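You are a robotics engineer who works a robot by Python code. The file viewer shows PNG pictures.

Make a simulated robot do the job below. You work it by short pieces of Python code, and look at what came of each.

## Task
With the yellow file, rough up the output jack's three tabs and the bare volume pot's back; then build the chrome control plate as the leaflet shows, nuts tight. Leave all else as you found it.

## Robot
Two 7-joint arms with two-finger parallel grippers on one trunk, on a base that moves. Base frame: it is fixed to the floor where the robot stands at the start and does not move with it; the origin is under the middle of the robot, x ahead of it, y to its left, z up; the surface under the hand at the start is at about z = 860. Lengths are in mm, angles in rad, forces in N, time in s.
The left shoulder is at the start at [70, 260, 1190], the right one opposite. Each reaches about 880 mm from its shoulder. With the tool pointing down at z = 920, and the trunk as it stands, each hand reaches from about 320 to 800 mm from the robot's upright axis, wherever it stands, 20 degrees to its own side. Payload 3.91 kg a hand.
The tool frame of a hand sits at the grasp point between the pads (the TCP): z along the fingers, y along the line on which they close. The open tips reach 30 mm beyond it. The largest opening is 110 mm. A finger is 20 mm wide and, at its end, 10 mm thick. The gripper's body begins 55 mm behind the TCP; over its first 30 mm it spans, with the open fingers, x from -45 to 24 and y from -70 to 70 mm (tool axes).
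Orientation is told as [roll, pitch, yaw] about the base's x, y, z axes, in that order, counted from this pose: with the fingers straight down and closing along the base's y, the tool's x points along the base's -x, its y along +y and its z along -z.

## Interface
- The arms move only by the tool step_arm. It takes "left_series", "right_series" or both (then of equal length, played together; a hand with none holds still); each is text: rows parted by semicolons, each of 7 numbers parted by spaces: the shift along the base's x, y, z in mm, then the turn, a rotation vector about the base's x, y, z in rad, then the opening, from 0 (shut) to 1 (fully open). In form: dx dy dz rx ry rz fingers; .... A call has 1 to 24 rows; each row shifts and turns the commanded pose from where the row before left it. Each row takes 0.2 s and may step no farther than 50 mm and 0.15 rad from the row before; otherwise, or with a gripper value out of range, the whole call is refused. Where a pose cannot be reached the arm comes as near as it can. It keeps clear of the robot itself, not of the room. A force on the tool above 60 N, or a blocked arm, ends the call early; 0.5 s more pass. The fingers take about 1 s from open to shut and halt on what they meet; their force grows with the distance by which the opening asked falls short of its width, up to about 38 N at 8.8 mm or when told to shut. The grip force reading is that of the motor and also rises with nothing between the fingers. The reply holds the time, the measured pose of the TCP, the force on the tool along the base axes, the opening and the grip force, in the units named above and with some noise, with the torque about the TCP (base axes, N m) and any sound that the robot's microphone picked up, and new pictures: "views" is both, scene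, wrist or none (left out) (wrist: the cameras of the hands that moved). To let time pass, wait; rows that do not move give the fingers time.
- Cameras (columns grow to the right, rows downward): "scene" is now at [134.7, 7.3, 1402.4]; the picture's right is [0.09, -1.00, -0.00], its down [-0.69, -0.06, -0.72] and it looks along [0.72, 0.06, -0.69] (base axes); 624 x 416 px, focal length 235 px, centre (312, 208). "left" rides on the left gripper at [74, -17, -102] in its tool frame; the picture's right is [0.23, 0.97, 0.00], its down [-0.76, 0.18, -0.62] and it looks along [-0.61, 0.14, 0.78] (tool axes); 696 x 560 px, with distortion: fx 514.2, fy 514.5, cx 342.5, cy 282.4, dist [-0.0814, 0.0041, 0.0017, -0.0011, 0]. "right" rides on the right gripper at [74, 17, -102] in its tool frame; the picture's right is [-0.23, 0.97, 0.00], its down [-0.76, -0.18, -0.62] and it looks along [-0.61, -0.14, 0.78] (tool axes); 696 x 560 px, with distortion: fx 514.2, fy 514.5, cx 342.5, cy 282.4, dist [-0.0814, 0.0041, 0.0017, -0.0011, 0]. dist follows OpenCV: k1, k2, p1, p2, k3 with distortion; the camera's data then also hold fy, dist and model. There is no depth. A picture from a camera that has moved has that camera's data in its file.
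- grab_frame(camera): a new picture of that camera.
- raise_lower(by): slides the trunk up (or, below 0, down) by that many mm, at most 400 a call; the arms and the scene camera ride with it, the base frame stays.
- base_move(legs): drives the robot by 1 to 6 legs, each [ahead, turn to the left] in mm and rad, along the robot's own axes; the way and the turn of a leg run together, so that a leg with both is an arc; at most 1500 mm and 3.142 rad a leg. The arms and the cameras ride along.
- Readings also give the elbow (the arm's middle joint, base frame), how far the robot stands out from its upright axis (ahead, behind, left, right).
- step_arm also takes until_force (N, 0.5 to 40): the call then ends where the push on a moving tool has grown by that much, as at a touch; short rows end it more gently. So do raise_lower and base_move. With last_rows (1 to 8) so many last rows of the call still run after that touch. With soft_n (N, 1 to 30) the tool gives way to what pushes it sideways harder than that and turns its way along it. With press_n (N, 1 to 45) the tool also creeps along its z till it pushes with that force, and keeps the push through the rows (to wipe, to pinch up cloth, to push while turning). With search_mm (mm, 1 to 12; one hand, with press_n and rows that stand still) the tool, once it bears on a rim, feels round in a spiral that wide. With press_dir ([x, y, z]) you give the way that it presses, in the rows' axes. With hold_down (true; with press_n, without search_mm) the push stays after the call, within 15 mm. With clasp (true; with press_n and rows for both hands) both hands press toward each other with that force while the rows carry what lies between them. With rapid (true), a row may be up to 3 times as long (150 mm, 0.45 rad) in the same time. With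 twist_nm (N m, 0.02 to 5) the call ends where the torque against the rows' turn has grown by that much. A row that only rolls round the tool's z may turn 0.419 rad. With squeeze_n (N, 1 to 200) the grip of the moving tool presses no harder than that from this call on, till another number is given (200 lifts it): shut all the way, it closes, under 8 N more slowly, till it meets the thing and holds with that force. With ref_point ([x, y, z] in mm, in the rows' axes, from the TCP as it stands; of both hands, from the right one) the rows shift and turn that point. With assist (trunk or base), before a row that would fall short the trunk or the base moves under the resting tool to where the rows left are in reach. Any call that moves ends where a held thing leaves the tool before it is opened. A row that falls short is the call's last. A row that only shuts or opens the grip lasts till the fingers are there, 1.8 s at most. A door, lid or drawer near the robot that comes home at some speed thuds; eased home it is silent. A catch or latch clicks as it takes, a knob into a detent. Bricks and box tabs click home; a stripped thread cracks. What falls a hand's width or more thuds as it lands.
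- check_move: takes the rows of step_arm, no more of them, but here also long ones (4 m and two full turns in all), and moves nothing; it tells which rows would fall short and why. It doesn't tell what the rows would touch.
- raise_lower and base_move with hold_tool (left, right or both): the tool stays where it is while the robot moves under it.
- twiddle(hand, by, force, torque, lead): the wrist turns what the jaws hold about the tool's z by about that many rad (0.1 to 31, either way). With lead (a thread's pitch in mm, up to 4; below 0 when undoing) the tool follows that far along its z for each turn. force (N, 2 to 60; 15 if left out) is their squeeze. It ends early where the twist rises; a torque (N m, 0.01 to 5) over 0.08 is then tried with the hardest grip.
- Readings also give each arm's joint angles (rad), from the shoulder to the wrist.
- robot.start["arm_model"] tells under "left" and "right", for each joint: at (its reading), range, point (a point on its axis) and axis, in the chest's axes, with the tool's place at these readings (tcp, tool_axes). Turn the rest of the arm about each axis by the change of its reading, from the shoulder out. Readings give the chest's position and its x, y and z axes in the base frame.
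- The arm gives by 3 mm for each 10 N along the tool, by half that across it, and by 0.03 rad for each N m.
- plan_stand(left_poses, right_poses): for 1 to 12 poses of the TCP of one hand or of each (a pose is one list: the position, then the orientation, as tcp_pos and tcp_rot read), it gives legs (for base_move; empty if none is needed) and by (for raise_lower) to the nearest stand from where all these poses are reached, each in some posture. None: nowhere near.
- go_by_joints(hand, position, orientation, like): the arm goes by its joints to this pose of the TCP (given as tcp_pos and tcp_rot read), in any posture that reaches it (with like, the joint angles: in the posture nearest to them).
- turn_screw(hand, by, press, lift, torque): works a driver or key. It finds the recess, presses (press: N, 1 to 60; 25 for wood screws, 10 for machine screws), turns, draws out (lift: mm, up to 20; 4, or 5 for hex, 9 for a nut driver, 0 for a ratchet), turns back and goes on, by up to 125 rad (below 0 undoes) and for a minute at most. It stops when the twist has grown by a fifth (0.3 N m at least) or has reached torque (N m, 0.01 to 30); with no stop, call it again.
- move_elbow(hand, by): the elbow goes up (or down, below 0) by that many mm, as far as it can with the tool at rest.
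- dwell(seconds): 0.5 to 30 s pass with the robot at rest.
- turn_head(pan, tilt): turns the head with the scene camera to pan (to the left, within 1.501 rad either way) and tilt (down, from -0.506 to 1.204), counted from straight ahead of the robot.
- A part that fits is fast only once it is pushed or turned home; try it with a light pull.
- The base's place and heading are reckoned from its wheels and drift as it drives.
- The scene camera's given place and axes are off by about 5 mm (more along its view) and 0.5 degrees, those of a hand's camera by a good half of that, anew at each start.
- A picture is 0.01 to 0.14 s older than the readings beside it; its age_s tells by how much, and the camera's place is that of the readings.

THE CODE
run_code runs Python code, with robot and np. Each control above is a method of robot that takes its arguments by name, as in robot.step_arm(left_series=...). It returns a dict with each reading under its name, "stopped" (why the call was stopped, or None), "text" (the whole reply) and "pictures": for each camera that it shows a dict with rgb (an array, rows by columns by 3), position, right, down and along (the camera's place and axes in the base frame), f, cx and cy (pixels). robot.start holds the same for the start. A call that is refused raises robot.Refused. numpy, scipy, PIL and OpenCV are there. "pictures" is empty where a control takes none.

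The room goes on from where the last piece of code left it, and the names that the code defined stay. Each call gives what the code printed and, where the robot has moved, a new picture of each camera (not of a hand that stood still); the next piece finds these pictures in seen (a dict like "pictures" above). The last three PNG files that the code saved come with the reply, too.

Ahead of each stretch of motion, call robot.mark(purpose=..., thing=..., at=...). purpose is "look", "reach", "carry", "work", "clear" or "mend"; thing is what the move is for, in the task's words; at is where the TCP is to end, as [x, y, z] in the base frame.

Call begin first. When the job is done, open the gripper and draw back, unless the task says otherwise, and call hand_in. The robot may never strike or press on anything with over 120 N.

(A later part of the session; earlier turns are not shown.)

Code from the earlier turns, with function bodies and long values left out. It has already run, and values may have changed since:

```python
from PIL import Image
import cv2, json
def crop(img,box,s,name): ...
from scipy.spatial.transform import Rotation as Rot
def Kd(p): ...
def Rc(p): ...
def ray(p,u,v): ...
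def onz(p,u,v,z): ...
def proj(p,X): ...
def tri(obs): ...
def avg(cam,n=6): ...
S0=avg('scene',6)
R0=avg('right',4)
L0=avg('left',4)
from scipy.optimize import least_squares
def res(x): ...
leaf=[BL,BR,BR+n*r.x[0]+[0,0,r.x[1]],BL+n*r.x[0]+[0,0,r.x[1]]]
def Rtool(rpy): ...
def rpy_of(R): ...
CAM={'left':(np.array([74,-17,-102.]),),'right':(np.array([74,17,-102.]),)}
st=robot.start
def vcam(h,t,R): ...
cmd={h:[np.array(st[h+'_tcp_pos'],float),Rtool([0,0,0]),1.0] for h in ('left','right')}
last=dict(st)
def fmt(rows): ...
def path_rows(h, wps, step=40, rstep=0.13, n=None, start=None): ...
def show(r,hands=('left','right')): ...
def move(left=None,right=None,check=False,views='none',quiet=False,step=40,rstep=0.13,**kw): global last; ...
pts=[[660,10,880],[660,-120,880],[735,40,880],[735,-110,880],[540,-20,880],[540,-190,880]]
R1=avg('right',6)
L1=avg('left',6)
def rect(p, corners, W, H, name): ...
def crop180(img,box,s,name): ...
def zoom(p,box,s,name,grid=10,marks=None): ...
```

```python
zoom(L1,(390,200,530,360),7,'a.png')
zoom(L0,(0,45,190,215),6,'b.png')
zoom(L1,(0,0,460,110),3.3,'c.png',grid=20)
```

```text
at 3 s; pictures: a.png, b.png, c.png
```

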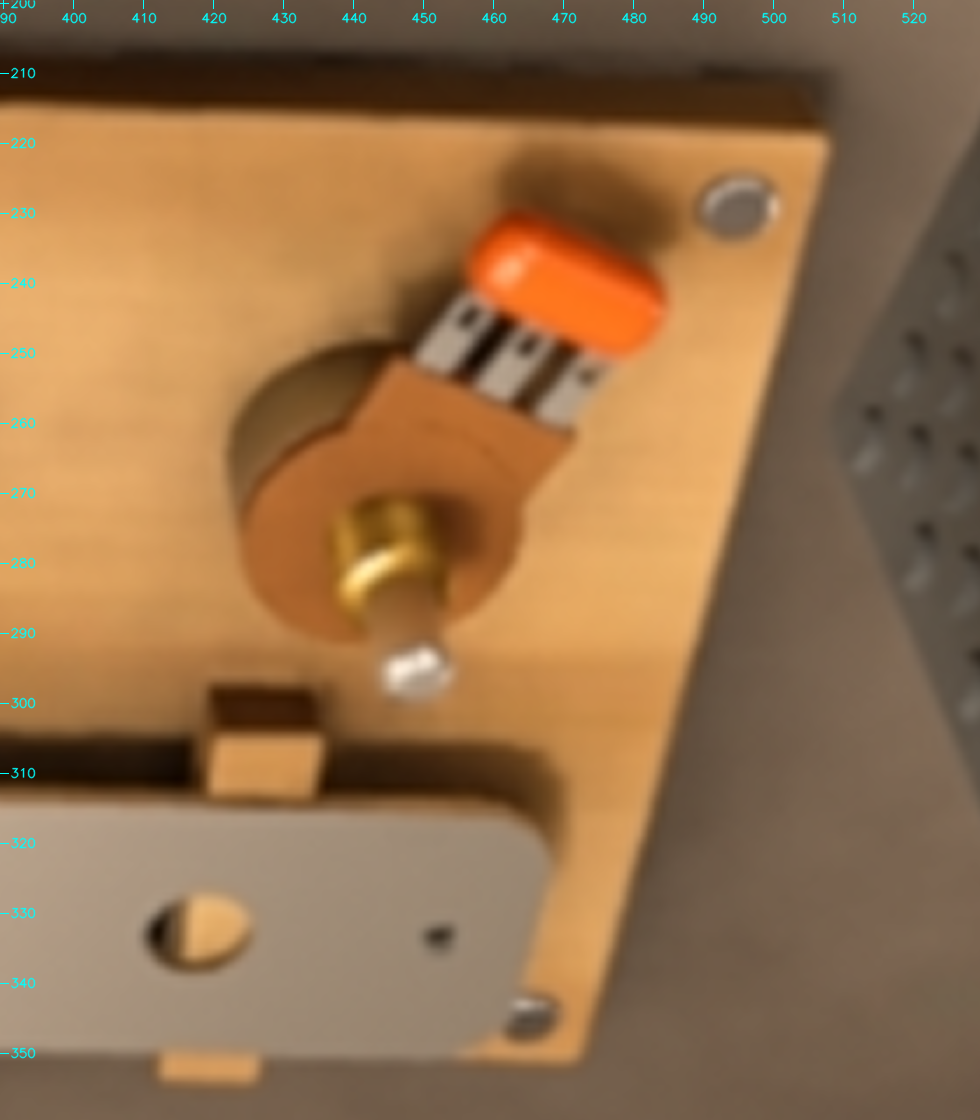

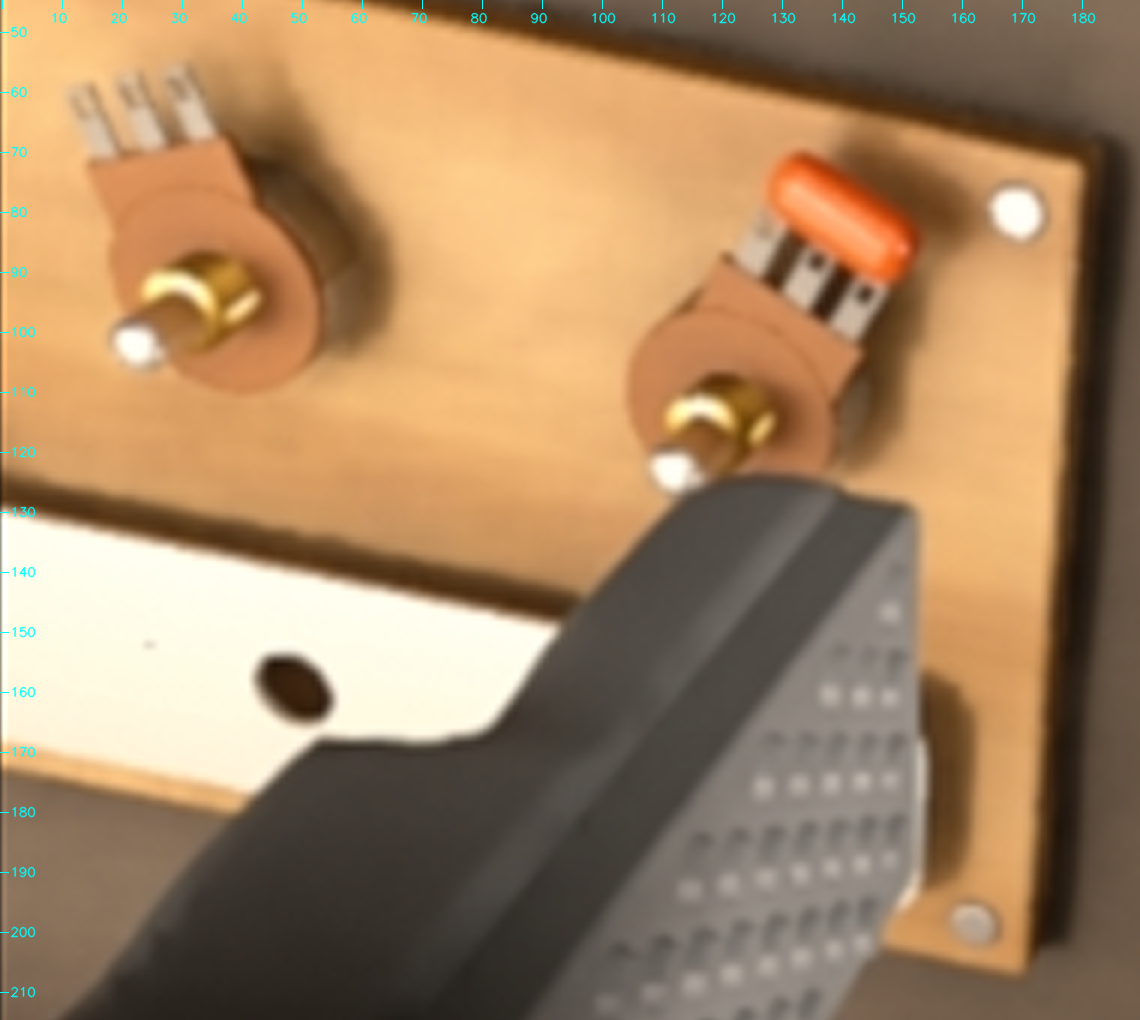

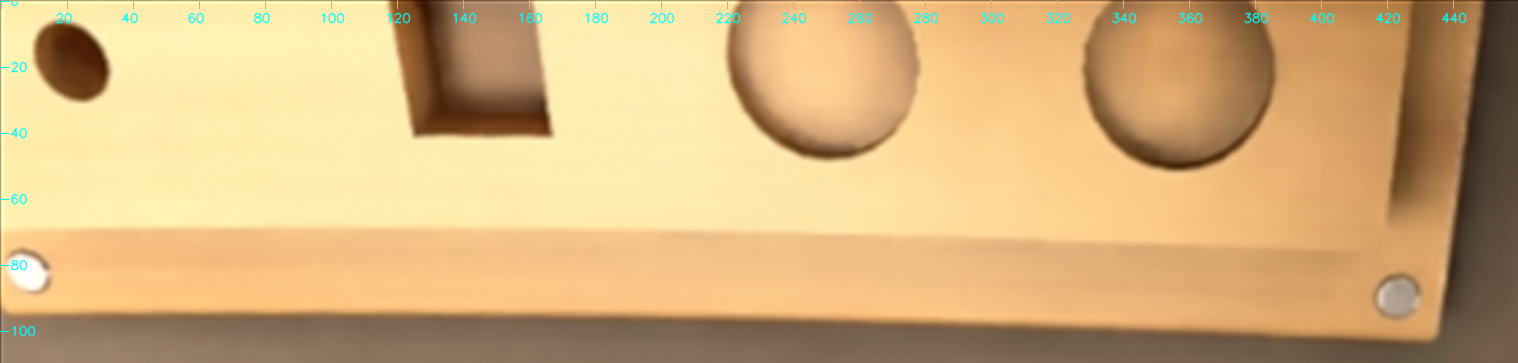

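```python
zoom(R0,(470,0,696,120),6,'a.png')
zoom(R0,(410,180,600,320),6,'b.png')
zoom(R0,(180,40,360,220),6,'c.png')
```

```text
at 3 s; pictures: a.png, b.png, c.png
```

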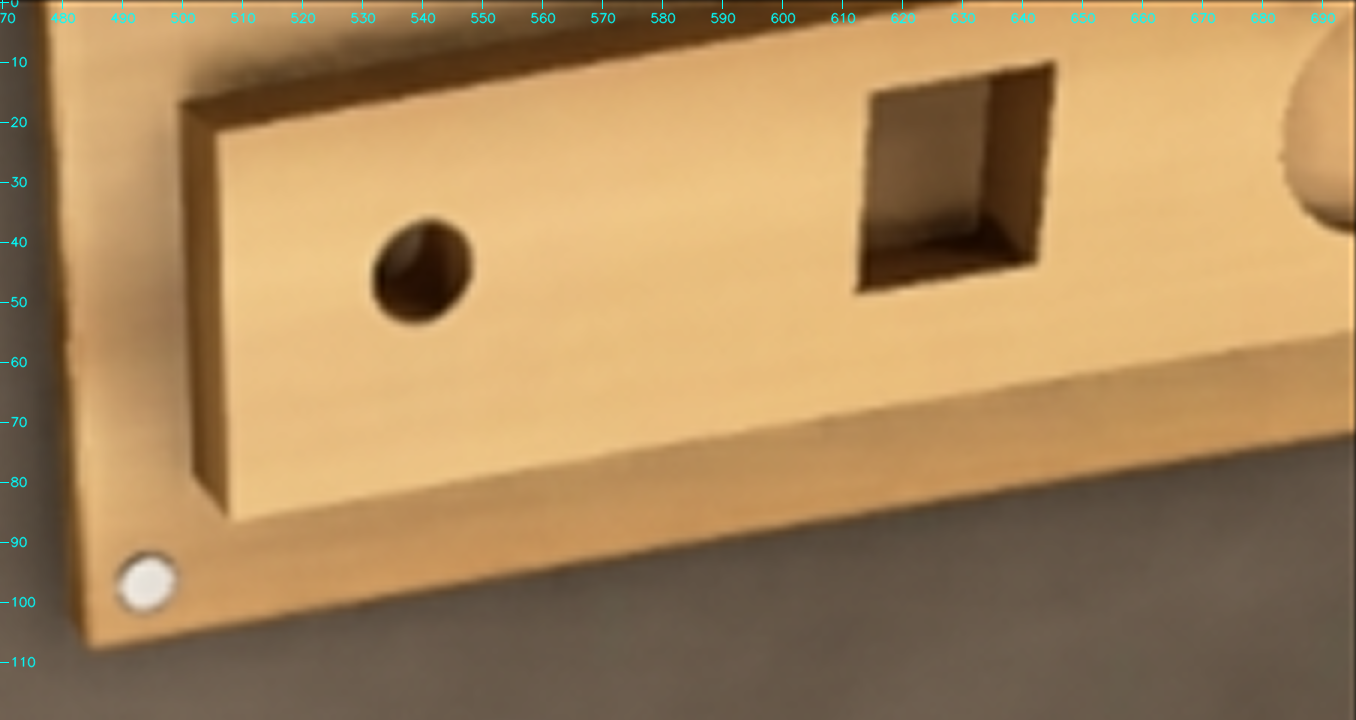

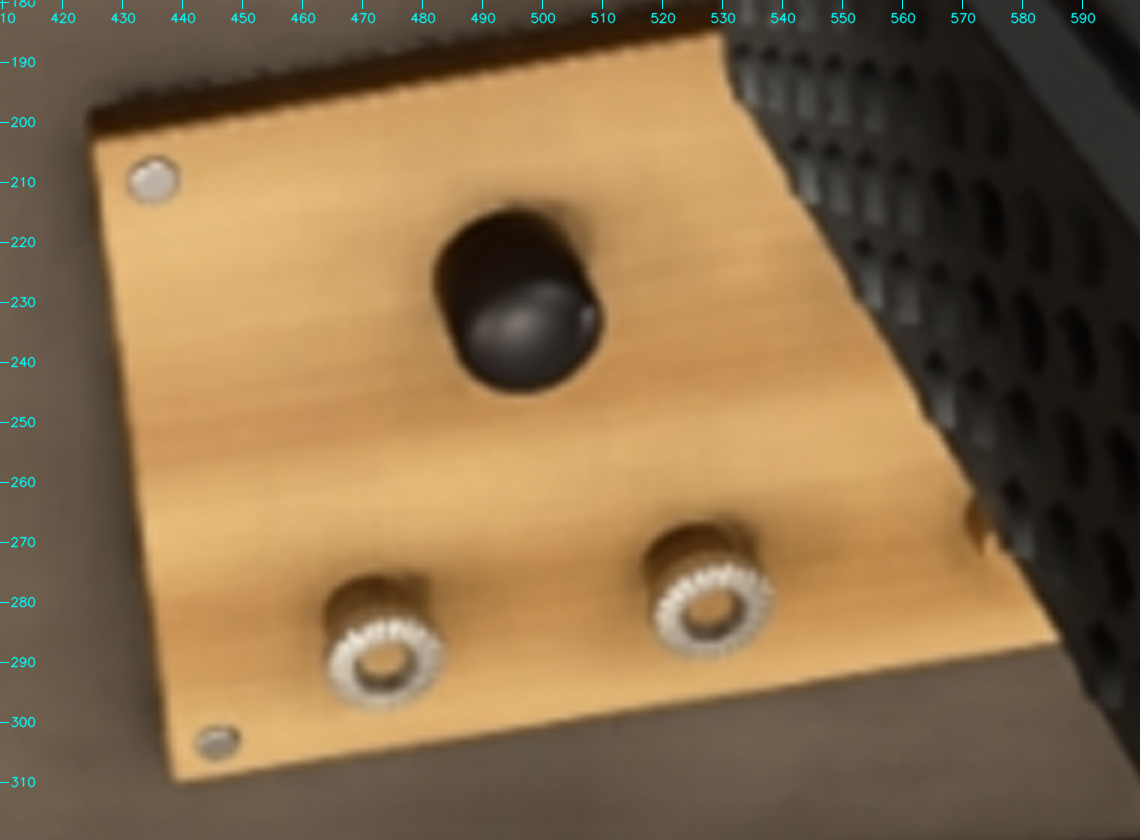

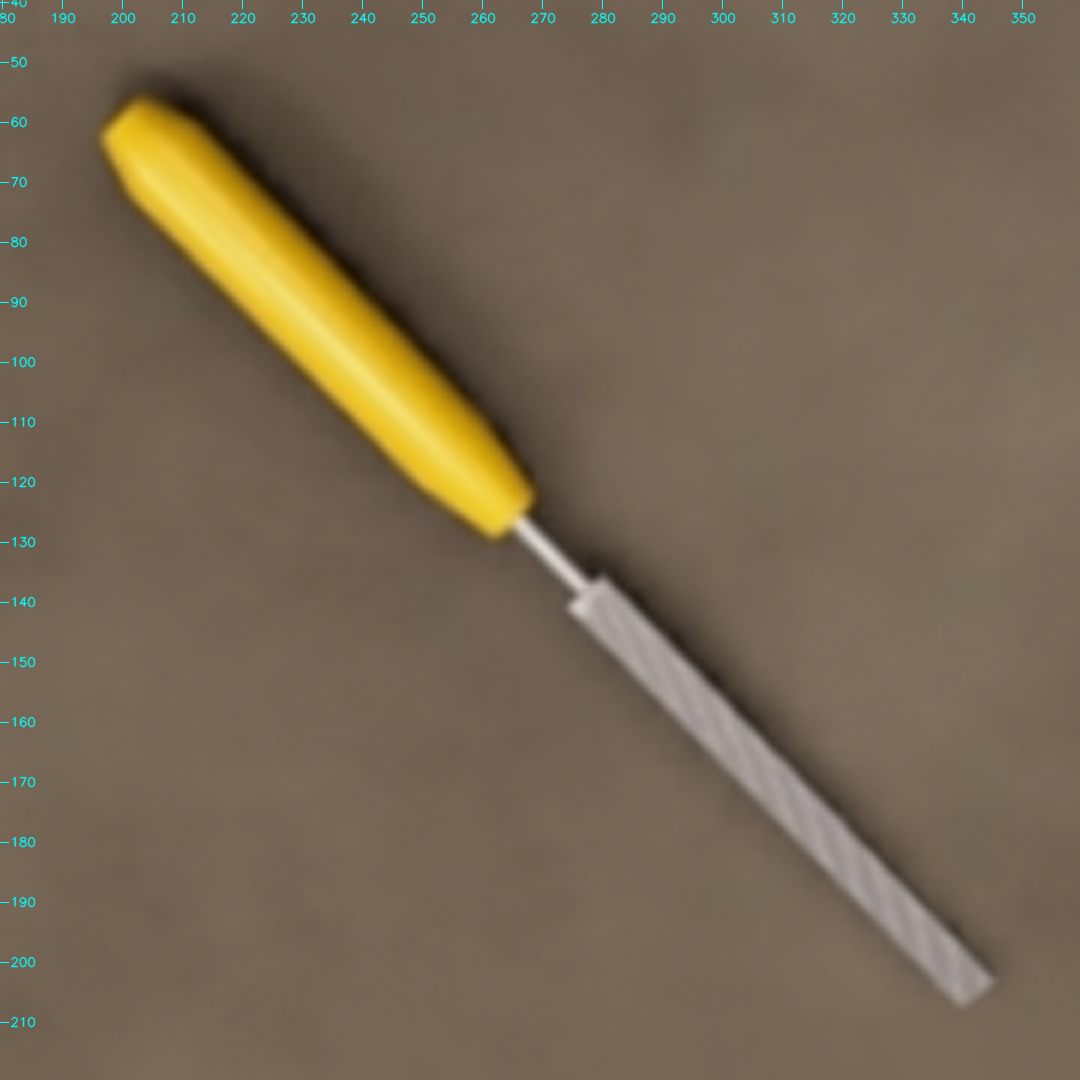

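```python
V={'L0':L0,'L1':L1,'R0':R0,'R1':R1,'S0':S0}
OBS={
'pbFL':{'L0':(169.1,79.9),'L1':(495.0,229.3)},
'pbBL':{'L0':(161.9,198.6),'L1':(465.3,344.8)},
'volTop':{'L0':(22.4,101.6),'L1':(345.4,291.2)},
'toneTop':{'L0':(112.2,122.6),'L1':(449.0,295.6)},
'plMid':{'L0':(48.6,159.3),'L1':(348.0,331.3)},
'volW1':{'L0':(13.8,71.2),'L1':(321.2,253.6)},
'volW2':{'L0':(37.0,67.5),'L1':(350.6,245.8)},
'toneW1':{'L0':(120.2,87.0),'L1':(446.3,250.3)},
'toneW2':{'L0':(143.7,102.8),'L1':(472.0,261.6)},
'jigBR':{'R0':(494.0,96.6),'L1':(8.0,82.0)},
'hole':{'R0':(540.0,44.8),'L1':(21.3,18.2)},
'sqBR':{'R0':(612.0,48.8),'L1':(124.8,41.0)},
'sqBL':{'R0':(642.7,43.6),'L1':(167.0,41.0)},
}
for k,o in OBS.items():
    X,e=tri([(V[n],*uv) for n,uv in o.items()]); print(k,X,e)
for n,(u,v) in dict(end=(199.8,59),neck=(265.5,126),bl0=(277.3,138.3),tip=(342.7,205.3),t1=(340,207.5),t2=(345.3,203.2),h1=(225,96.5),h2=(235.5,85)).items(): print(n,onz(R0,u,v,866),onz(R0,u,v,861))
for n,(u,v) in dict(a=(232.3,281.5),b=(255,268.3),c=(274.5,289),bush=(251.3,294.3),t1=(223.5,266),t2=(232.5,260.3),t3=(241.3,254.8)).items(): print(n,onz(L1,u,v,890),onz(L1,u,v,896))
for n,(u,v) in dict(b=(259,248),c=(278,268),nut=(181,303.5)).items(): print(n,onz(L1,u,v,870))
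```

```text
pbFL [643.55  51.   870.83] [array([ 0. , -0.1]), array([-0. ,  0.1])]
pbBL [738.69  48.73 870.66] [array([ 0.3, -0.4]), array([-0.2,  0.5])]
volTop [665.34 -35.75 902.23] [array([ 0., -0.]), array([-0.,  0.])]
toneTop [668.68  22.54 901.12] [array([-0.,  0.]), array([ 0., -0.])]
plMid [717.06 -33.28 880.43] [array([ 0.2, -0.2]), array([-0.2,  0.3])]
volW1 [653.61 -49.64 883.18] [array([ 0.1, -0.1]), array([-0.1,  0.1])]
volW2 [647.81 -33.11 883.7 ] [array([ 0.2, -0.2]), array([-0.1,  0.3])]
toneW1 [650.93  21.57 882.25] [array([ 0., -0.]), array([-0. ,  0.1])]
toneW2 [658.5   37.55 882.56] [array([ 0.1, -0.1]), array([-0.1,  0.2])]
jigBR [ 560.3  -207.95  864.83] [array([0. , 0.9]), array([-0.1, -1.3])]
hole [ 527.11 -180.99  881.16] [array([-0.1,  1.4]), array([-0.1, -2. ])]
sqBR [ 538.22 -135.72  881.72] [array([-0.1,  1.4]), array([ 0., -2.])]
sqBL [ 538.43 -116.42  882.28] [array([-0.1,  1.4]), array([ 0.1, -2. ])]
end [ 490.38 -393.71  866.  ] [ 491.34 -395.3   861.  ]
neck [ 544.42 -366.21  866.  ] [ 546.16 -367.4   861.  ]
bl0 [ 555.1  -360.89  866.  ] [ 557.   -362.01  861.  ]
tip [ 619.06 -328.13  866.  ] [ 621.87 -328.78  861.  ]
t1 [ 620.49 -330.62  866.  ] [ 623.32 -331.3   861.  ]
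t2 [ 617.71 -325.76  866.  ] [ 620.5  -326.37  861.  ]
h1 [ 517.88 -386.44  866.  ] [ 519.23 -387.93  861.  ]
h2 [ 512.21 -376.82  866.  ] [ 513.48 -378.17  861.  ]
a [ 668.93 -100.91  890.  ] [664.18 -99.32 896.  ]
b [659.27 -86.86 890.  ] [654.77 -85.64 896.  ]
c [674.21 -76.87 890.  ] [669.32 -75.9  896.  ]
bush [678.4  -90.83 890.  ] [673.4 -89.5 896. ]
t1 [ 657.84 -104.57  890.  ] [ 653.38 -102.88  896.  ]
t2 [653.82 -98.98 890.  ] [649.46 -97.44 896.  ]
t3 [650.01 -93.63 890.  ] [645.74 -92.22 896.  ]
b [659.15 -87.17 870.  ]
c [673.9 -76.8 870. ]
nut [ 703.44 -142.14  870.  ]
at 3 s; pictures: none, as the robot has not moved
```

```python
fs=[robot.grab_frame(camera='left')['pictures']['left'] for i in range(3)]
for f in fs: print(f['position'],np.round(f['along']*1000,2))
def toolcam(h):
    return vcam(h,[0,0,0],np.eye(3))
def fingerlines(p,op=110):
    out=[]
    for s in (-1,1):
        out.append(proj(p,[[10,s*op/2,-20],[10,s*op/2,30],[-10,s*op/2,30],[-10,s*op/2,-20]]))
    return out
ims=[]
m=fingerlines(toolcam('left'));print(m)
a=zoom(L1,(60,110,190,300),5,None,marks=m);b=zoom(L1,(490,190,620,380),5,None,marks=m)
Image.fromarray(np.hstack([a,b])).save('a.png')
m=fingerlines(toolcam('right'));print(m)
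a=zoom(R1,(60,190,190,380),5,None,marks=m);b=zoom(R1,(500,110,630,300),5,None,marks=m)
Image.fromarray(np.hstack([a,b])).save('b.png')
```

```text
[ 485.   -39.3 1122.2] [ 620.7    6.7 -784.1]
[ 485.   -39.3 1122.2] [ 620.7    6.7 -784.1]
[ 485.   -39.3 1122.2] [ 620.7    6.7 -784.1]
[array([[ 76.42, 235.64],
       [151.73, 133.78],
       [150.89, 197.11],
       [ 84.39, 310.74]]), array([[589.28, 328.99],
       [527.23, 213.4 ],
       [500.35, 265.38],
       [547.93, 386.1 ]])]
[array([[ 95.19, 329.33],
       [157.44, 213.46],
       [184.52, 265.5 ],
       [136.82, 386.47]]), array([[607.81, 235.38],
       [532.73, 133.74],
       [533.71, 196.96],
       [599.99, 310.32]])]
at 3 s; pictures: a.png, b.png
```

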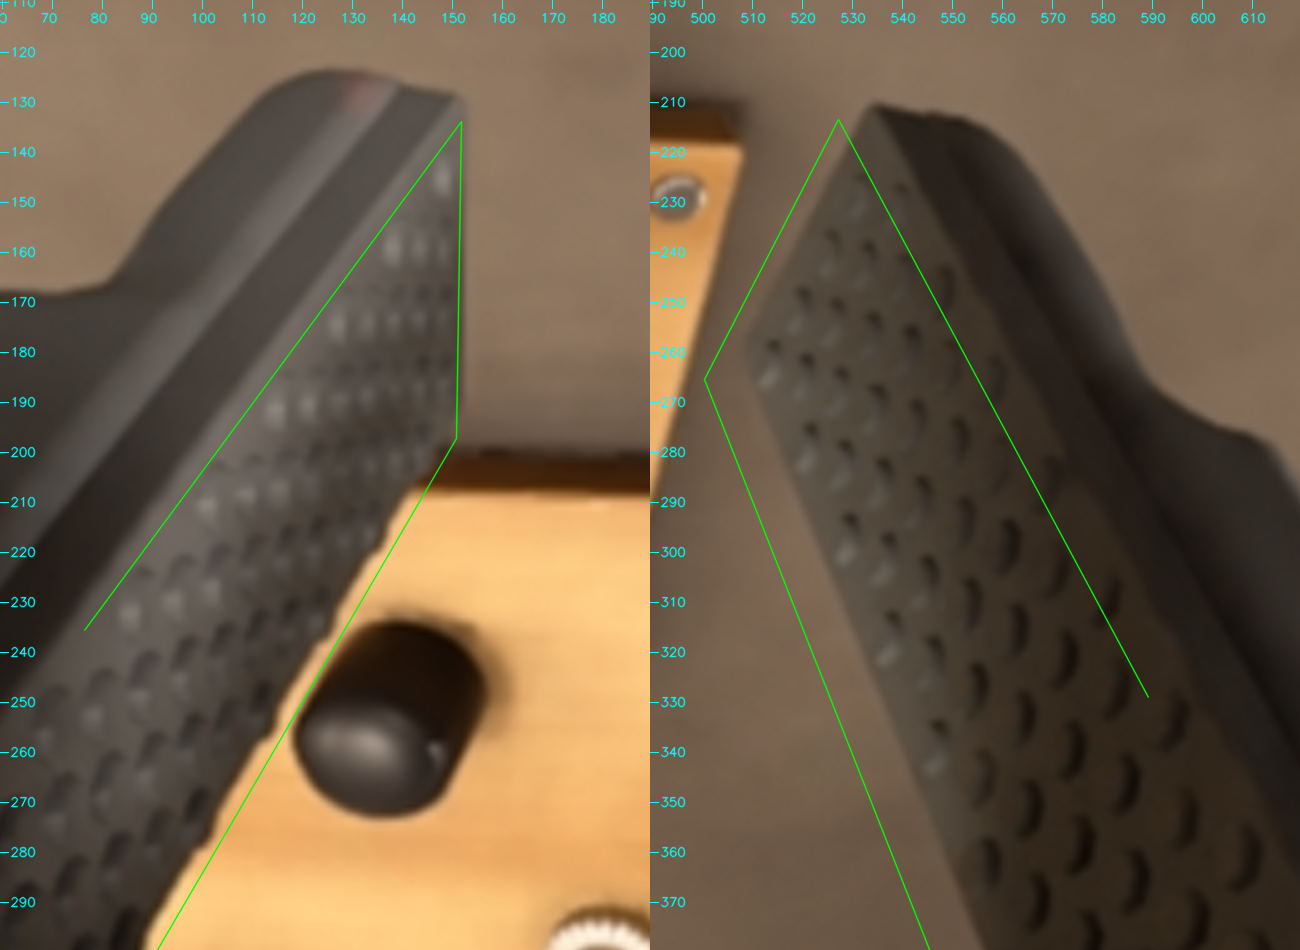

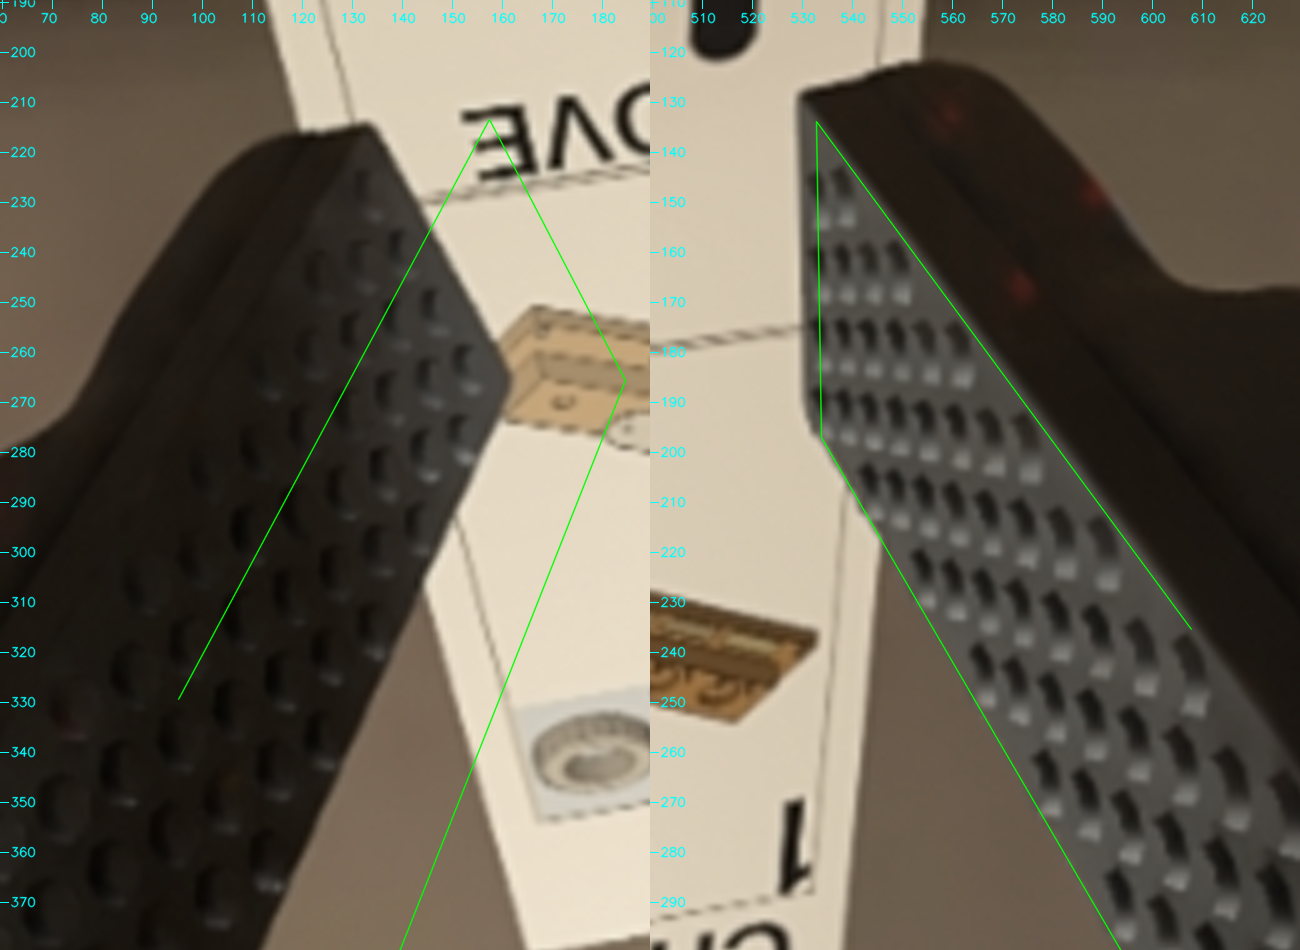

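```python
def bright(p,g=2.0):
    return (255*(p['rgb']/255.)**(1/g)).astype(np.uint8)
def tiles(items,name,half=25,s=6,cols=4,grid=10):
    ims=[]
    for it in items:
        img,(u,v)=it[0],it[1]
        u=int(round(u));v=int(round(v))
        ims.append(zoom(img,(u-half,v-half,u+half,v+half),s,None,grid=grid,marks=it[2] if len(it)>2 else None))
    while len(ims)%cols: ims.append(np.zeros_like(ims[0]))
    Image.fromarray(np.vstack([np.hstack(ims[i:i+cols]) for i in range(0,len(ims),cols)])).save(name)
bl,br=bright(L1),bright(R1)
tiles([(bl,(183,390)),(bl,(574,445)),(bl,(8,359)),(br,(492,412)),(br,(65,469)),(br,(686,377))],'a.png',half=30,s=7,cols=3)
tiles([(L0,(152,129)),(L0,(152,193)),(bright(L0),(533,212)),(bright(L0),(509,259)),(R1,(530,128)),(R0,(531,193)),(R1,(134,214)),(R1,(161,266))],'b.png',half=15,s=11,cols=4,grid=5)
zoom(R1,(280,0,580,50),5,'c.png')
```

```text
at 3 s; pictures: a.png, b.png, c.png
```

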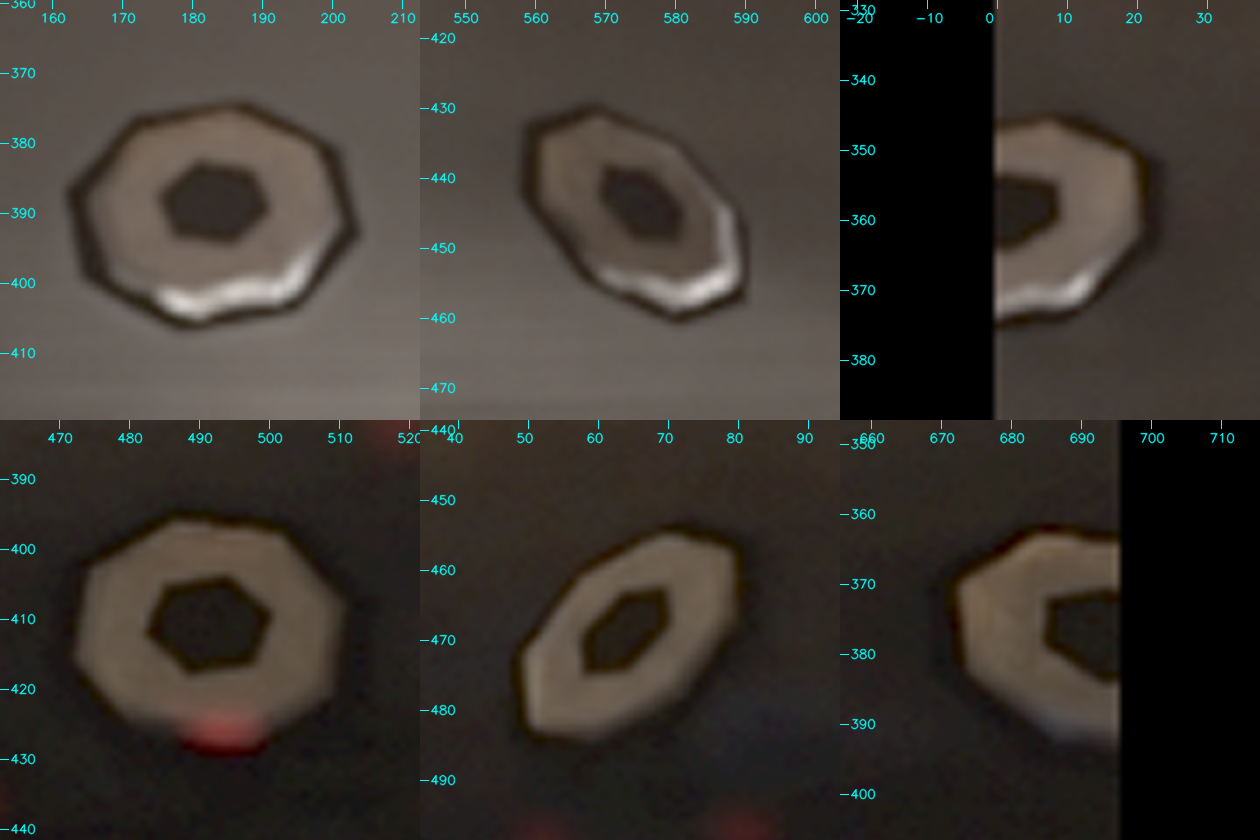

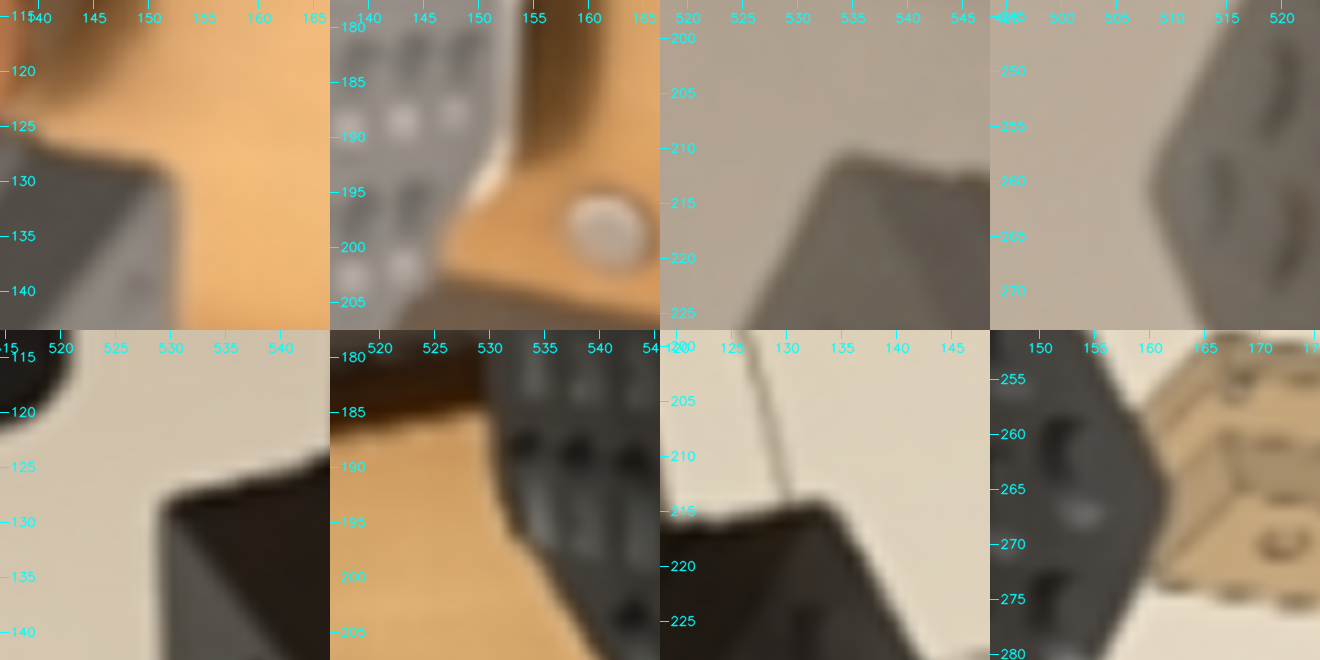

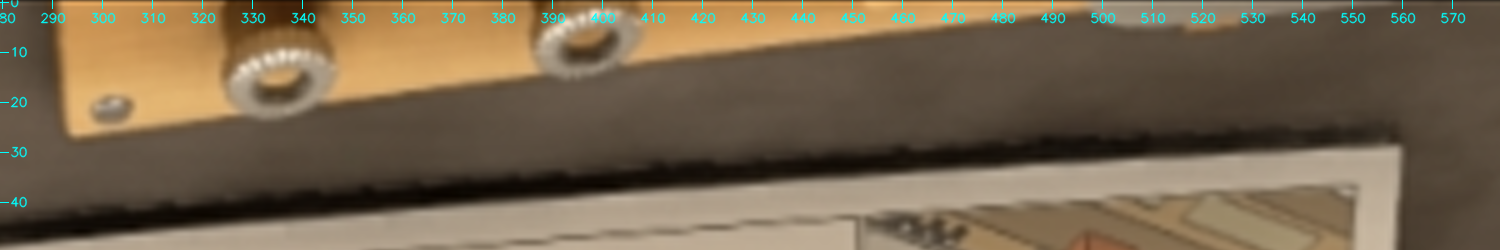

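```python
def nomcam(h):
    s=-1 if h=='left' else 1; az=np.radians(13.155); cz=0.7822; sz=np.sqrt(1-cz*cz)
    al=np.array([-sz*np.cos(az),-s*sz*np.sin(az),cz]); ri=np.array([-s*np.sin(az),np.cos(az),0]); dn=np.cross(al,ri)
    return np.array([74,s*17.3,-102.]),np.array([ri,dn,al]).T
CAM={h:nomcam(h) for h in ('left','right')}
def toolpose(p,h):
    R=Rc(p)@CAM[h][1].T; return np.array(p['position'])-R@CAM[h][0],R
for p,h in ((L0,'left'),(L1,'left'),(R0,'right'),(R1,'right')):
    t,R=toolpose(p,h);print(t,np.round(rpy_of(R)*1000,1))
HAND={'L':'left','R':'right','S':'scene'}
ERR={'left':np.zeros(6),'right':np.zeros(6),'scene':np.zeros(6)}
def corr(p,h,e=None):
    e=ERR[h] if e is None else e
    R=Rc(p); q=dict(p); q['position']=np.array(p['position'])+R@e[:3]
    M=R@Rot.from_rotvec(e[3:]).as_matrix(); q['right'],q['down'],q['along']=M.T
    return q
OBS.update({'pbBR':{'R0':(445.8,303.3),'R1':(301.8,21.5)},'nutC':{'R0':(473.5,290.2),'R1':(335.6,16.8)},'nutB':{'R0':(528.3,281.6),'R1':(397,8.7)},'pbFR':{'R0':(435.1,209.7)}})
# finger corners: (hand, sx, sy, opening, u, v)
FING=[('left',1,-1,110.1,152.4,128.6),('left',-1,-1,110.1,152.0,191.5),('left',1,1,110.1,534.0,210.0),('left',-1,1,110.1,507.4,260.5),
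      ('right',1,1,110.1,529.1,127.8),('right',-1,1,110.1,530.6,193.5),('right',1,-1,110.1,133.6,213.7),('right',-1,-1,110.1,162.2,265.6)]
SCR=[('left',0,-1,183.0,388.5),('left',0,1,575.1,443.8),('left',1,-1,1.0,358.7),('right',0,1,491.4,410.8),('right',0,-1,63.9,468.8),('right',1,1,693.0,377.4)]
SAMEZ=[['pbFL','pbBL','pbBR','pbFR'],['hole','sqBR','sqBL'],['nutB','nutC'],['volTop','toneTop']]
LM={}
def fastproj(p,R,o,X):
    c=(np.atleast_2d(X)-o)@R; x=c[:,0]/c[:,2];y=c[:,1]/c[:,2]
    d=p.get('dist',np.zeros(5)); r2=x*x+y*y; k=1+d[0]*r2+d[1]*r2*r2
    xd=x*k+2*d[2]*x*y+d[3]*(r2+2*x*x); yd=y*k+d[2]*(r2+2*y*y)+2*d[3]*x*y
    return np.stack([p['f']*xd+p['cx'],p.get('fy',p['f'])*yd+p['cy']],1)
EXTRA=[]
def BA(verbose=True,sp=0.12,sr=0.0003):
    names=list(OBS); views=sorted({v for o in OBS.values() for v in o})
    X0=[]
    for k in names:
        o=OBS[k]
        if k in LM: X0.append(LM[k])
        elif len(o)>1: X0.append(tri([(corr(V[n],HAND[n[0]]),*uv) for n,uv in o.items()])[0])
        else:
            (n,uv),=o.items(); X0.append(onz(corr(V[n],HAND[n[0]]),*uv,875))
    RV={v:Rc(V[v]) for v in views}
    x0=np.r_[ERR['left'],ERR['right'],ERR['scene'],10,30,22,30,-62,22,55,-62,np.ravel(X0),np.zeros(6*len(views))]
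    def res(x,rep=False):
        E={'left':x[:6],'right':x[6:12],'scene':x[12:18]}; w,zt=x[18:20]; sc=x[20:26].reshape(2,3); X=dict(zip(names,x[26:26+3*len(names)].reshape(-1,3)))
        dv=dict(zip(views,x[26+3*len(names):].reshape(-1,6)))
        out=[]
        for h in E:
            k=2 if h=='scene' else 1
            out+= [E[h][:3]/np.array([2.5,2.5,4.5])/k,E[h][3:]/0.005/k]
        out+=[[(w-10)/0.5,(zt-30)/0.4],(sc-np.array([[22,30,-62],[22,55,-62]])).ravel()/20]
        tc={h:(CAM[h][1]@Rot.from_rotvec(E[h][3:]).as_matrix(),CAM[h][0]+CAM[h][1]@E[h][:3]) for h in CAM}
        for h,sx,sy,op,u,v in FING:
            e=fastproj(L0,*tc[h],np.array([sx*w,sy*op/2,zt]))[0]-[u,v]; out.append(e/0.7)
            if rep: print('fing',h,sx,sy,op,e)
        for h,i,sy,u,v in SCR:
            e=fastproj(L0,*tc[h],sc[i]*[1,sy,1])[0]-[u,v]; out.append(e/0.5)
            if rep: print('scr',h,i,sy,e)
        C={}
        for v in views:
            e=E[HAND[v[0]]]+dv[v]; C[v]=(RV[v]@Rot.from_rotvec(e[3:]).as_matrix(),np.array(V[v]['position'])+RV[v]@e[:3])
            out+=[dv[v][:3]/sp,dv[v][3:]/sr]
        for k in names:
            es=[]
            for v,uv in OBS[k].items():
                e=fastproj(V[v],*C[v],X[k])[0]-uv; out.append(e/0.4); es.append((v,np.round(e,1).tolist()))
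            out.append([(X[k][2]-880)/50])
            if rep: print(k,X[k],es)
        for g in SAMEZ:
            z=np.array([X[k][2] for k in g if k in X]); out.append((z-z.mean())/0.1)
        for f in EXTRA: out.append(np.atleast_1d(f(X)))
        if rep: print('w,zt',w,zt,'screws',sc.ravel()); print('view dev',{v:np.round(dv[v][:3],2).tolist() for v in views})
        return np.concatenate([np.ravel(o) for o in out])
    r=least_squares(res,x0,loss='soft_l1',f_scale=2.0,x_scale='jac')
    x=r.x; ERR['left'],ERR['right'],ERR['scene']=x[:6].copy(),x[6:12].copy(),x[12:18].copy()
    LM.update(zip(names,x[26:26+3*len(names)].reshape(-1,3)))
    if verbose: res(x,True)
    sd=np.sqrt(np.diag(np.linalg.inv(r.jac.T@r.jac)))
    for i,h in enumerate(('left','right')): print(h,ERR[h][:3],np.degrees(ERR[h][3:]),'sd',sd[6*i:6*i+3],np.degrees(sd[6*i+3:6*i+6]))
    print('cost',r.cost,'n',len(r.fun)-len(x))
BA()
```

```text
[ 588.02  159.55 1123.11] [-0.4 -0.2 -0.1]
[ 560.69  -38.49 1019.98] [  -1.5    2.7 -217.7]
[ 497.74 -300.42 1111.3 ] [ 1.8 -0.4 -0.1]
[ 491.4  -275.49 1080.9 ] [   7.6 -846.9  173.6]
fing left 1 -1 110.1 [0.23 0.89]
fing left -1 -1 110.1 [-0.01  0.28]
fing left 1 1 110.1 [-0.31 -0.06]
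fing left -1 1 110.1 [-0.32  0.51]
fing right 1 1 110.1 [-0.25 -0.12]
fing right -1 1 110.1 [-0.44 -0.82]
fing right 1 -1 110.1 [ 0.07 -0.71]
fing right -1 -1 110.1 [0.51 0.18]
scr left 0 -1 [-0.08  0.1 ]
scr left 0 1 [ 0.13 -0.35]
scr left 1 -1 [0.   0.02]
scr right 0 1 [-0.03  0.17]
scr right 0 -1 [0.09 0.01]
scr right 1 1 [ 0.   -0.01]
pbFL [646.63  50.02 870.52] [('L0', [-0.2, -0.0]), ('L1', [0.2, 0.1])]
pbBL [741.95  47.46 870.53] [('L0', [0.1, -0.4]), ('L1', [-0.1, 0.4])]
volTop [668.56 -37.07 901.23] [('L0', [0.2, 0.3]), ('L1', [-0.2, -0.3])]
toneTop [671.46  21.49 901.19] [('L0', [-0.4, 0.0]), ('L1', [0.3, 0.0])]
plMid [720.13 -34.64 880.14] [('L0', [0.1, -0.1]), ('L1', [-0.1, 0.1])]
volW1 [656.51 -50.84 882.67] [('L0', [-0.0, 0.0]), ('L1', [0.0, -0.0])]
volW2 [650.74 -34.24 883.13] [('L0', [0.1, -0.1]), ('L1', [-0.0, 0.1])]
toneW1 [654.07  20.54 881.63] [('L0', [-0.1, 0.1]), ('L1', [0.0, -0.1])]
toneW2 [661.7   36.54 881.94] [('L0', [0.0, -0.0]), ('L1', [-0.0, 0.0])]
jigBR [ 562.01 -206.79  868.33] [('R0', [0.0, 0.0]), ('L1', [0.0, -0.0])]
hole [ 529.58 -180.36  883.85] [('R0', [0.0, 0.0]), ('L1', [0.0, -0.0])]
sqBR [ 540.8  -135.85  883.84] [('R0', [0.1, 0.2]), ('L1', [-0.1, -0.1])]
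sqBL [ 541.18 -116.82  883.86] [('R0', [-0.1, 0.2]), ('L1', [0.1, -0.2])]
pbBR [ 735.19 -258.55  870.56] [('R0', [0.2, 0.6]), ('R1', [-0.2, -0.7])]
nutC [ 712.14 -235.75  885.56] [('R0', [0.2, 0.0]), ('R1', [-0.2, -0.1])]
nutB [ 713.31 -191.21  885.55] [('R0', [0.2, -0.1]), ('R1', [-0.1, 0.1])]
pbFR [ 638.75 -256.51  870.54] [('R0', [-0.0, -0.0])]
w,zt 9.647252298162874 29.063646681749937 screws [ 23.68  24.71 -63.97  23.94  44.89 -64.13]
view dev {'L0': [-0.03, -0.02, -0.0], 'L1': [0.04, -0.03, -0.05], 'R0': [0.07, 0.12, 0.01], 'R1': [-0.06, -0.06, -0.03]}
left [-0.35  1.1   1.54] [-0.2  -0.19  0.09] sd [0.32 0.48 0.49] [0.15 0.12 0.05]
right [3.42 0.19 7.39] [0.01 0.08 0.11] sd [0.34 0.44 0.48] [0.12 0.12 0.05]
cost 17.968169468598713 n 71
at 3 s; pictures: none, as the robot has not moved
```

```python
AM=robot.start['arm_model']
def fk(h,q,chest=None,full=False):
    m=AM[h]; R=np.eye(3); t=np.zeros(3); pts=[];axs=[]
    for i in range(7):
        a=np.array(m['axis'][i],float);a/=np.linalg.norm(a);p=np.array(m['point'][i],float)
        pts.append(R@p+t);axs.append(R@a)
        th=q[i]-m['at'][i];K=np.array([[0,-a[2],a[1]],[a[2],0,-a[0]],[-a[1],a[0],0]])
        Ri=np.eye(3)+np.sin(th)*K+(1-np.cos(th))*K@K
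        t=t+R@(p-Ri@p); R=R@Ri
    c=np.array(last['chest position']) if chest is None else np.array(chest)
    T=R@np.array(m['tcp'])+t+c; RT=R@np.array(m['tool_axes']).T
    if full: return T,RT,np.array(pts)+c,np.array(axs)
    return T,RT
def ik(h,t,R,q0,chest=None,it=60,mid=0.0):
    lim=np.array(AM[h]['range']);q=np.array(q0,float);lo=lim[:,0]+0.01;hi=lim[:,1]-0.01
    for k in range(it):
        T,RT,pts,axs=fk(h,q,chest,True)
        e=np.r_[(t-T)/300,Rot.from_matrix(R@RT.T).as_rotvec()]
        if np.abs(e).max()<1e-4 and (mid==0 or k>it-5): break
        J=np.vstack([np.cross(axs,T-pts).T/300,axs.T])
        free=np.ones(7,bool)
        for _ in range(4):
            Jf=J*free; Jp=Jf.T@np.linalg.inv(Jf@Jf.T+1e-4*np.eye(6)); dq=Jp@e
            if mid and k<it-8:
                u=(q-(lo+hi)/2)/((hi-lo)/2); dq+=(np.eye(7)-Jp@Jf)@(-mid*u**5*free)
            bad=free&(((q+dq>hi)&(q>=hi-1e-9))|((q+dq<lo)&(q<=lo+1e-9)))
            if not bad.any(): break
            free&=~bad
        s=np.abs(dq).max(); q=np.clip(q+dq*min(1,0.4/max(s,1e-9)),lo,hi)
    T,RT=fk(h,q,chest); err=np.linalg.norm(t-T)+300*np.linalg.norm(Rot.from_matrix(R@RT.T).as_rotvec())
    return q,err,np.min(np.minimum(q-lim[:,0],lim[:,1]-q))
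def ikall(h,t,R,n=14,chest=None,seed=0):
    rng=np.random.default_rng(seed);lim=np.array(AM[h]['range']);out=[]
    for i in range(n):
        q,e,m=ik(h,np.array(t,float),R,rng.uniform(lim[:,0],lim[:,1]),chest,it=70,mid=0.5)
        if e<1 and not any(np.abs(q-o[0]).max()<0.25 for o in out): out.append((q,m,fk(h,q,chest,True)[2][3]))
    return sorted(out,key=lambda o:-o[1])
for h in ('left','right'): print(fk(h,last[h+'_joint angles'])[0],last[h+'_tcp_pos'],last['chest position'])
for h in ('left','right'):
  for yaw in (0,0.606,0.606-np.pi):
    print(h,'jack yaw',yaw)
    for q,m,el in ikall(h,[676,-90,905],Rtool([0,0,yaw])): print('   ',q,round(m,2),el)
```

```text
[ 560.3   -39.05 1020.85] [559.3, -39.1, 1020.2] [1.2, -0.6, 1190.1]
[ 491.89 -274.81 1081.28] [490.8, -275.1, 1080.2] [1.2, -0.6, 1190.1]
left jack yaw 0
left jack yaw 0.606
left jack yaw -2.5355926535897932
right jack yaw 0
    [ 1.63 -0.33  2.29  0.43  1.28  0.65 -1.75] 0.07 [ 437.01 -159.64 1189.84]
right jack yaw 0.606
    [ 1.61 -0.31  2.29  0.38  1.31  0.66 -2.32] 0.09 [ 438.59 -165.7  1184.93]
right jack yaw -2.5355926535897932
    [ 1.67 -0.18 -2.32  0.6  -1.17  0.68 -1.3 ] 0.22 [ 439.65 -171.34 1206.85]
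    [ 1.63 -0.34  2.3   0.46  1.27  0.65  0.77] 0.06 [ 436.32 -157.21 1191.96]
    [ 1.07 -0.22 -0.49  0.77  0.94 -1.98  2.07] 0.03 [ 404.97 -163.44 1037.97]
at 3 s; pictures: none, as the robot has not moved
```

```python
def Rz(a): return Rot.from_rotvec([0,0,a]).as_matrix()
def Rx(a): return Rot.from_rotvec([a,0,0]).as_matrix()
def Ry(a): return Rot.from_rotvec([0,a,0]).as_matrix()
def inbase(b,t,R):
    M=Rz(b[2]).T; return M@(np.array(t,float)-[b[0],b[1],b[3]]),M@R
C0=[0,0,1190]
import time
t0=time.time()
for b in ([130,-15,-0.2,0],[130,-15,-0.2,100],[130,-110,0,0],[130,-110,0,100],[130,-140,0.1,100]):
    print('base',b)
    for h,name,t,yaw in (('left','jack',[676,-90,905],0.606),('left','vol',[668,-37,905],0.335),('left','nest',[530,-36,915],0)):
        s=ikall(h,*inbase(b,t,Rtool([0,0,yaw])),n=10,chest=C0)
        for q,m,el in s: print('   ',h,name,q,round(m,2),el)
print(time.time()-t0)
```

```text
base [130, -15, -0.2, 0]
    left jack [ 1.81 -0.01 -2.1   1.43 -1.08  0.31 -2.45] 0.39 [ 440.73  228.07 1264.14]
    left vol [ 1.84  0.12 -2.12  1.62 -1.04  0.25 -2.68] 0.32 [ 438.97  278.86 1276.59]
    left nest [ 1.86  0.09 -1.99  2.1  -1.09  0.06 -2.54] 0.37 [ 436.74  265.13 1287.28]
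base [130, -15, -0.2, 100]
    left jack [ 1.59 -0.04 -2.11  1.28 -1.05  0.16 -2.55] 0.36 [ 447.03  219.01 1179.71]
    left vol [ 1.63  0.09 -2.16  1.49 -0.99  0.1  -2.77] 0.23 [ 449.29  268.95 1194.84]
    left nest [ 1.61  0.07 -2.07  1.97 -1.1  -0.14 -2.66] 0.34 [ 449.41  258.33 1191.13]
base [130, -110, 0, 0]
    left jack [ 1.83 -0.06 -2.13  1.42 -1.03  0.34 -2.61] 0.34 [ 437.72  211.95 1270.15]
    left vol [ 1.87  0.06 -2.19  1.58 -0.97  0.3  -2.86] 0.14 [ 437.08  258.8  1286.09]
    left nest [ 1.87  0.13 -2.01  2.12 -1.08  0.06 -2.77] 0.23 [ 435.68  279.98 1289.37]
base [130, -110, 0, 100]
    left jack [ 1.61 -0.09 -2.17  1.28 -1.    0.2  -2.7 ] 0.31 [ 444.87  201.76 1187.1 ]
    left vol [ 1.67  0.03 -2.25  1.45 -0.91  0.17 -2.93] 0.07 [ 448.81  246.55 1206.75]
    left nest [ 1.63  0.1  -2.1   1.98 -1.07 -0.15 -2.88] 0.12 [ 449.2   271.19 1197.03]
base [130, -140, 0.1, 100]
    left jack [ 1.62 -0.17 -2.21  1.21 -0.97  0.26 -2.77] 0.23 [ 439.33  173.34 1189.05]
    left vol [ 1.68 -0.06 -2.31  1.38 -0.85  0.24 -2.99] 0.01 [ 446.14  215.34 1211.56]
    left nest [ 1.65  0.06 -2.13  1.94 -1.03 -0.11 -2.99] 0.01 [ 449.13  258.04 1204.88]
14.015842199325562
at 3 s; pictures: none, as the robot has not moved
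```

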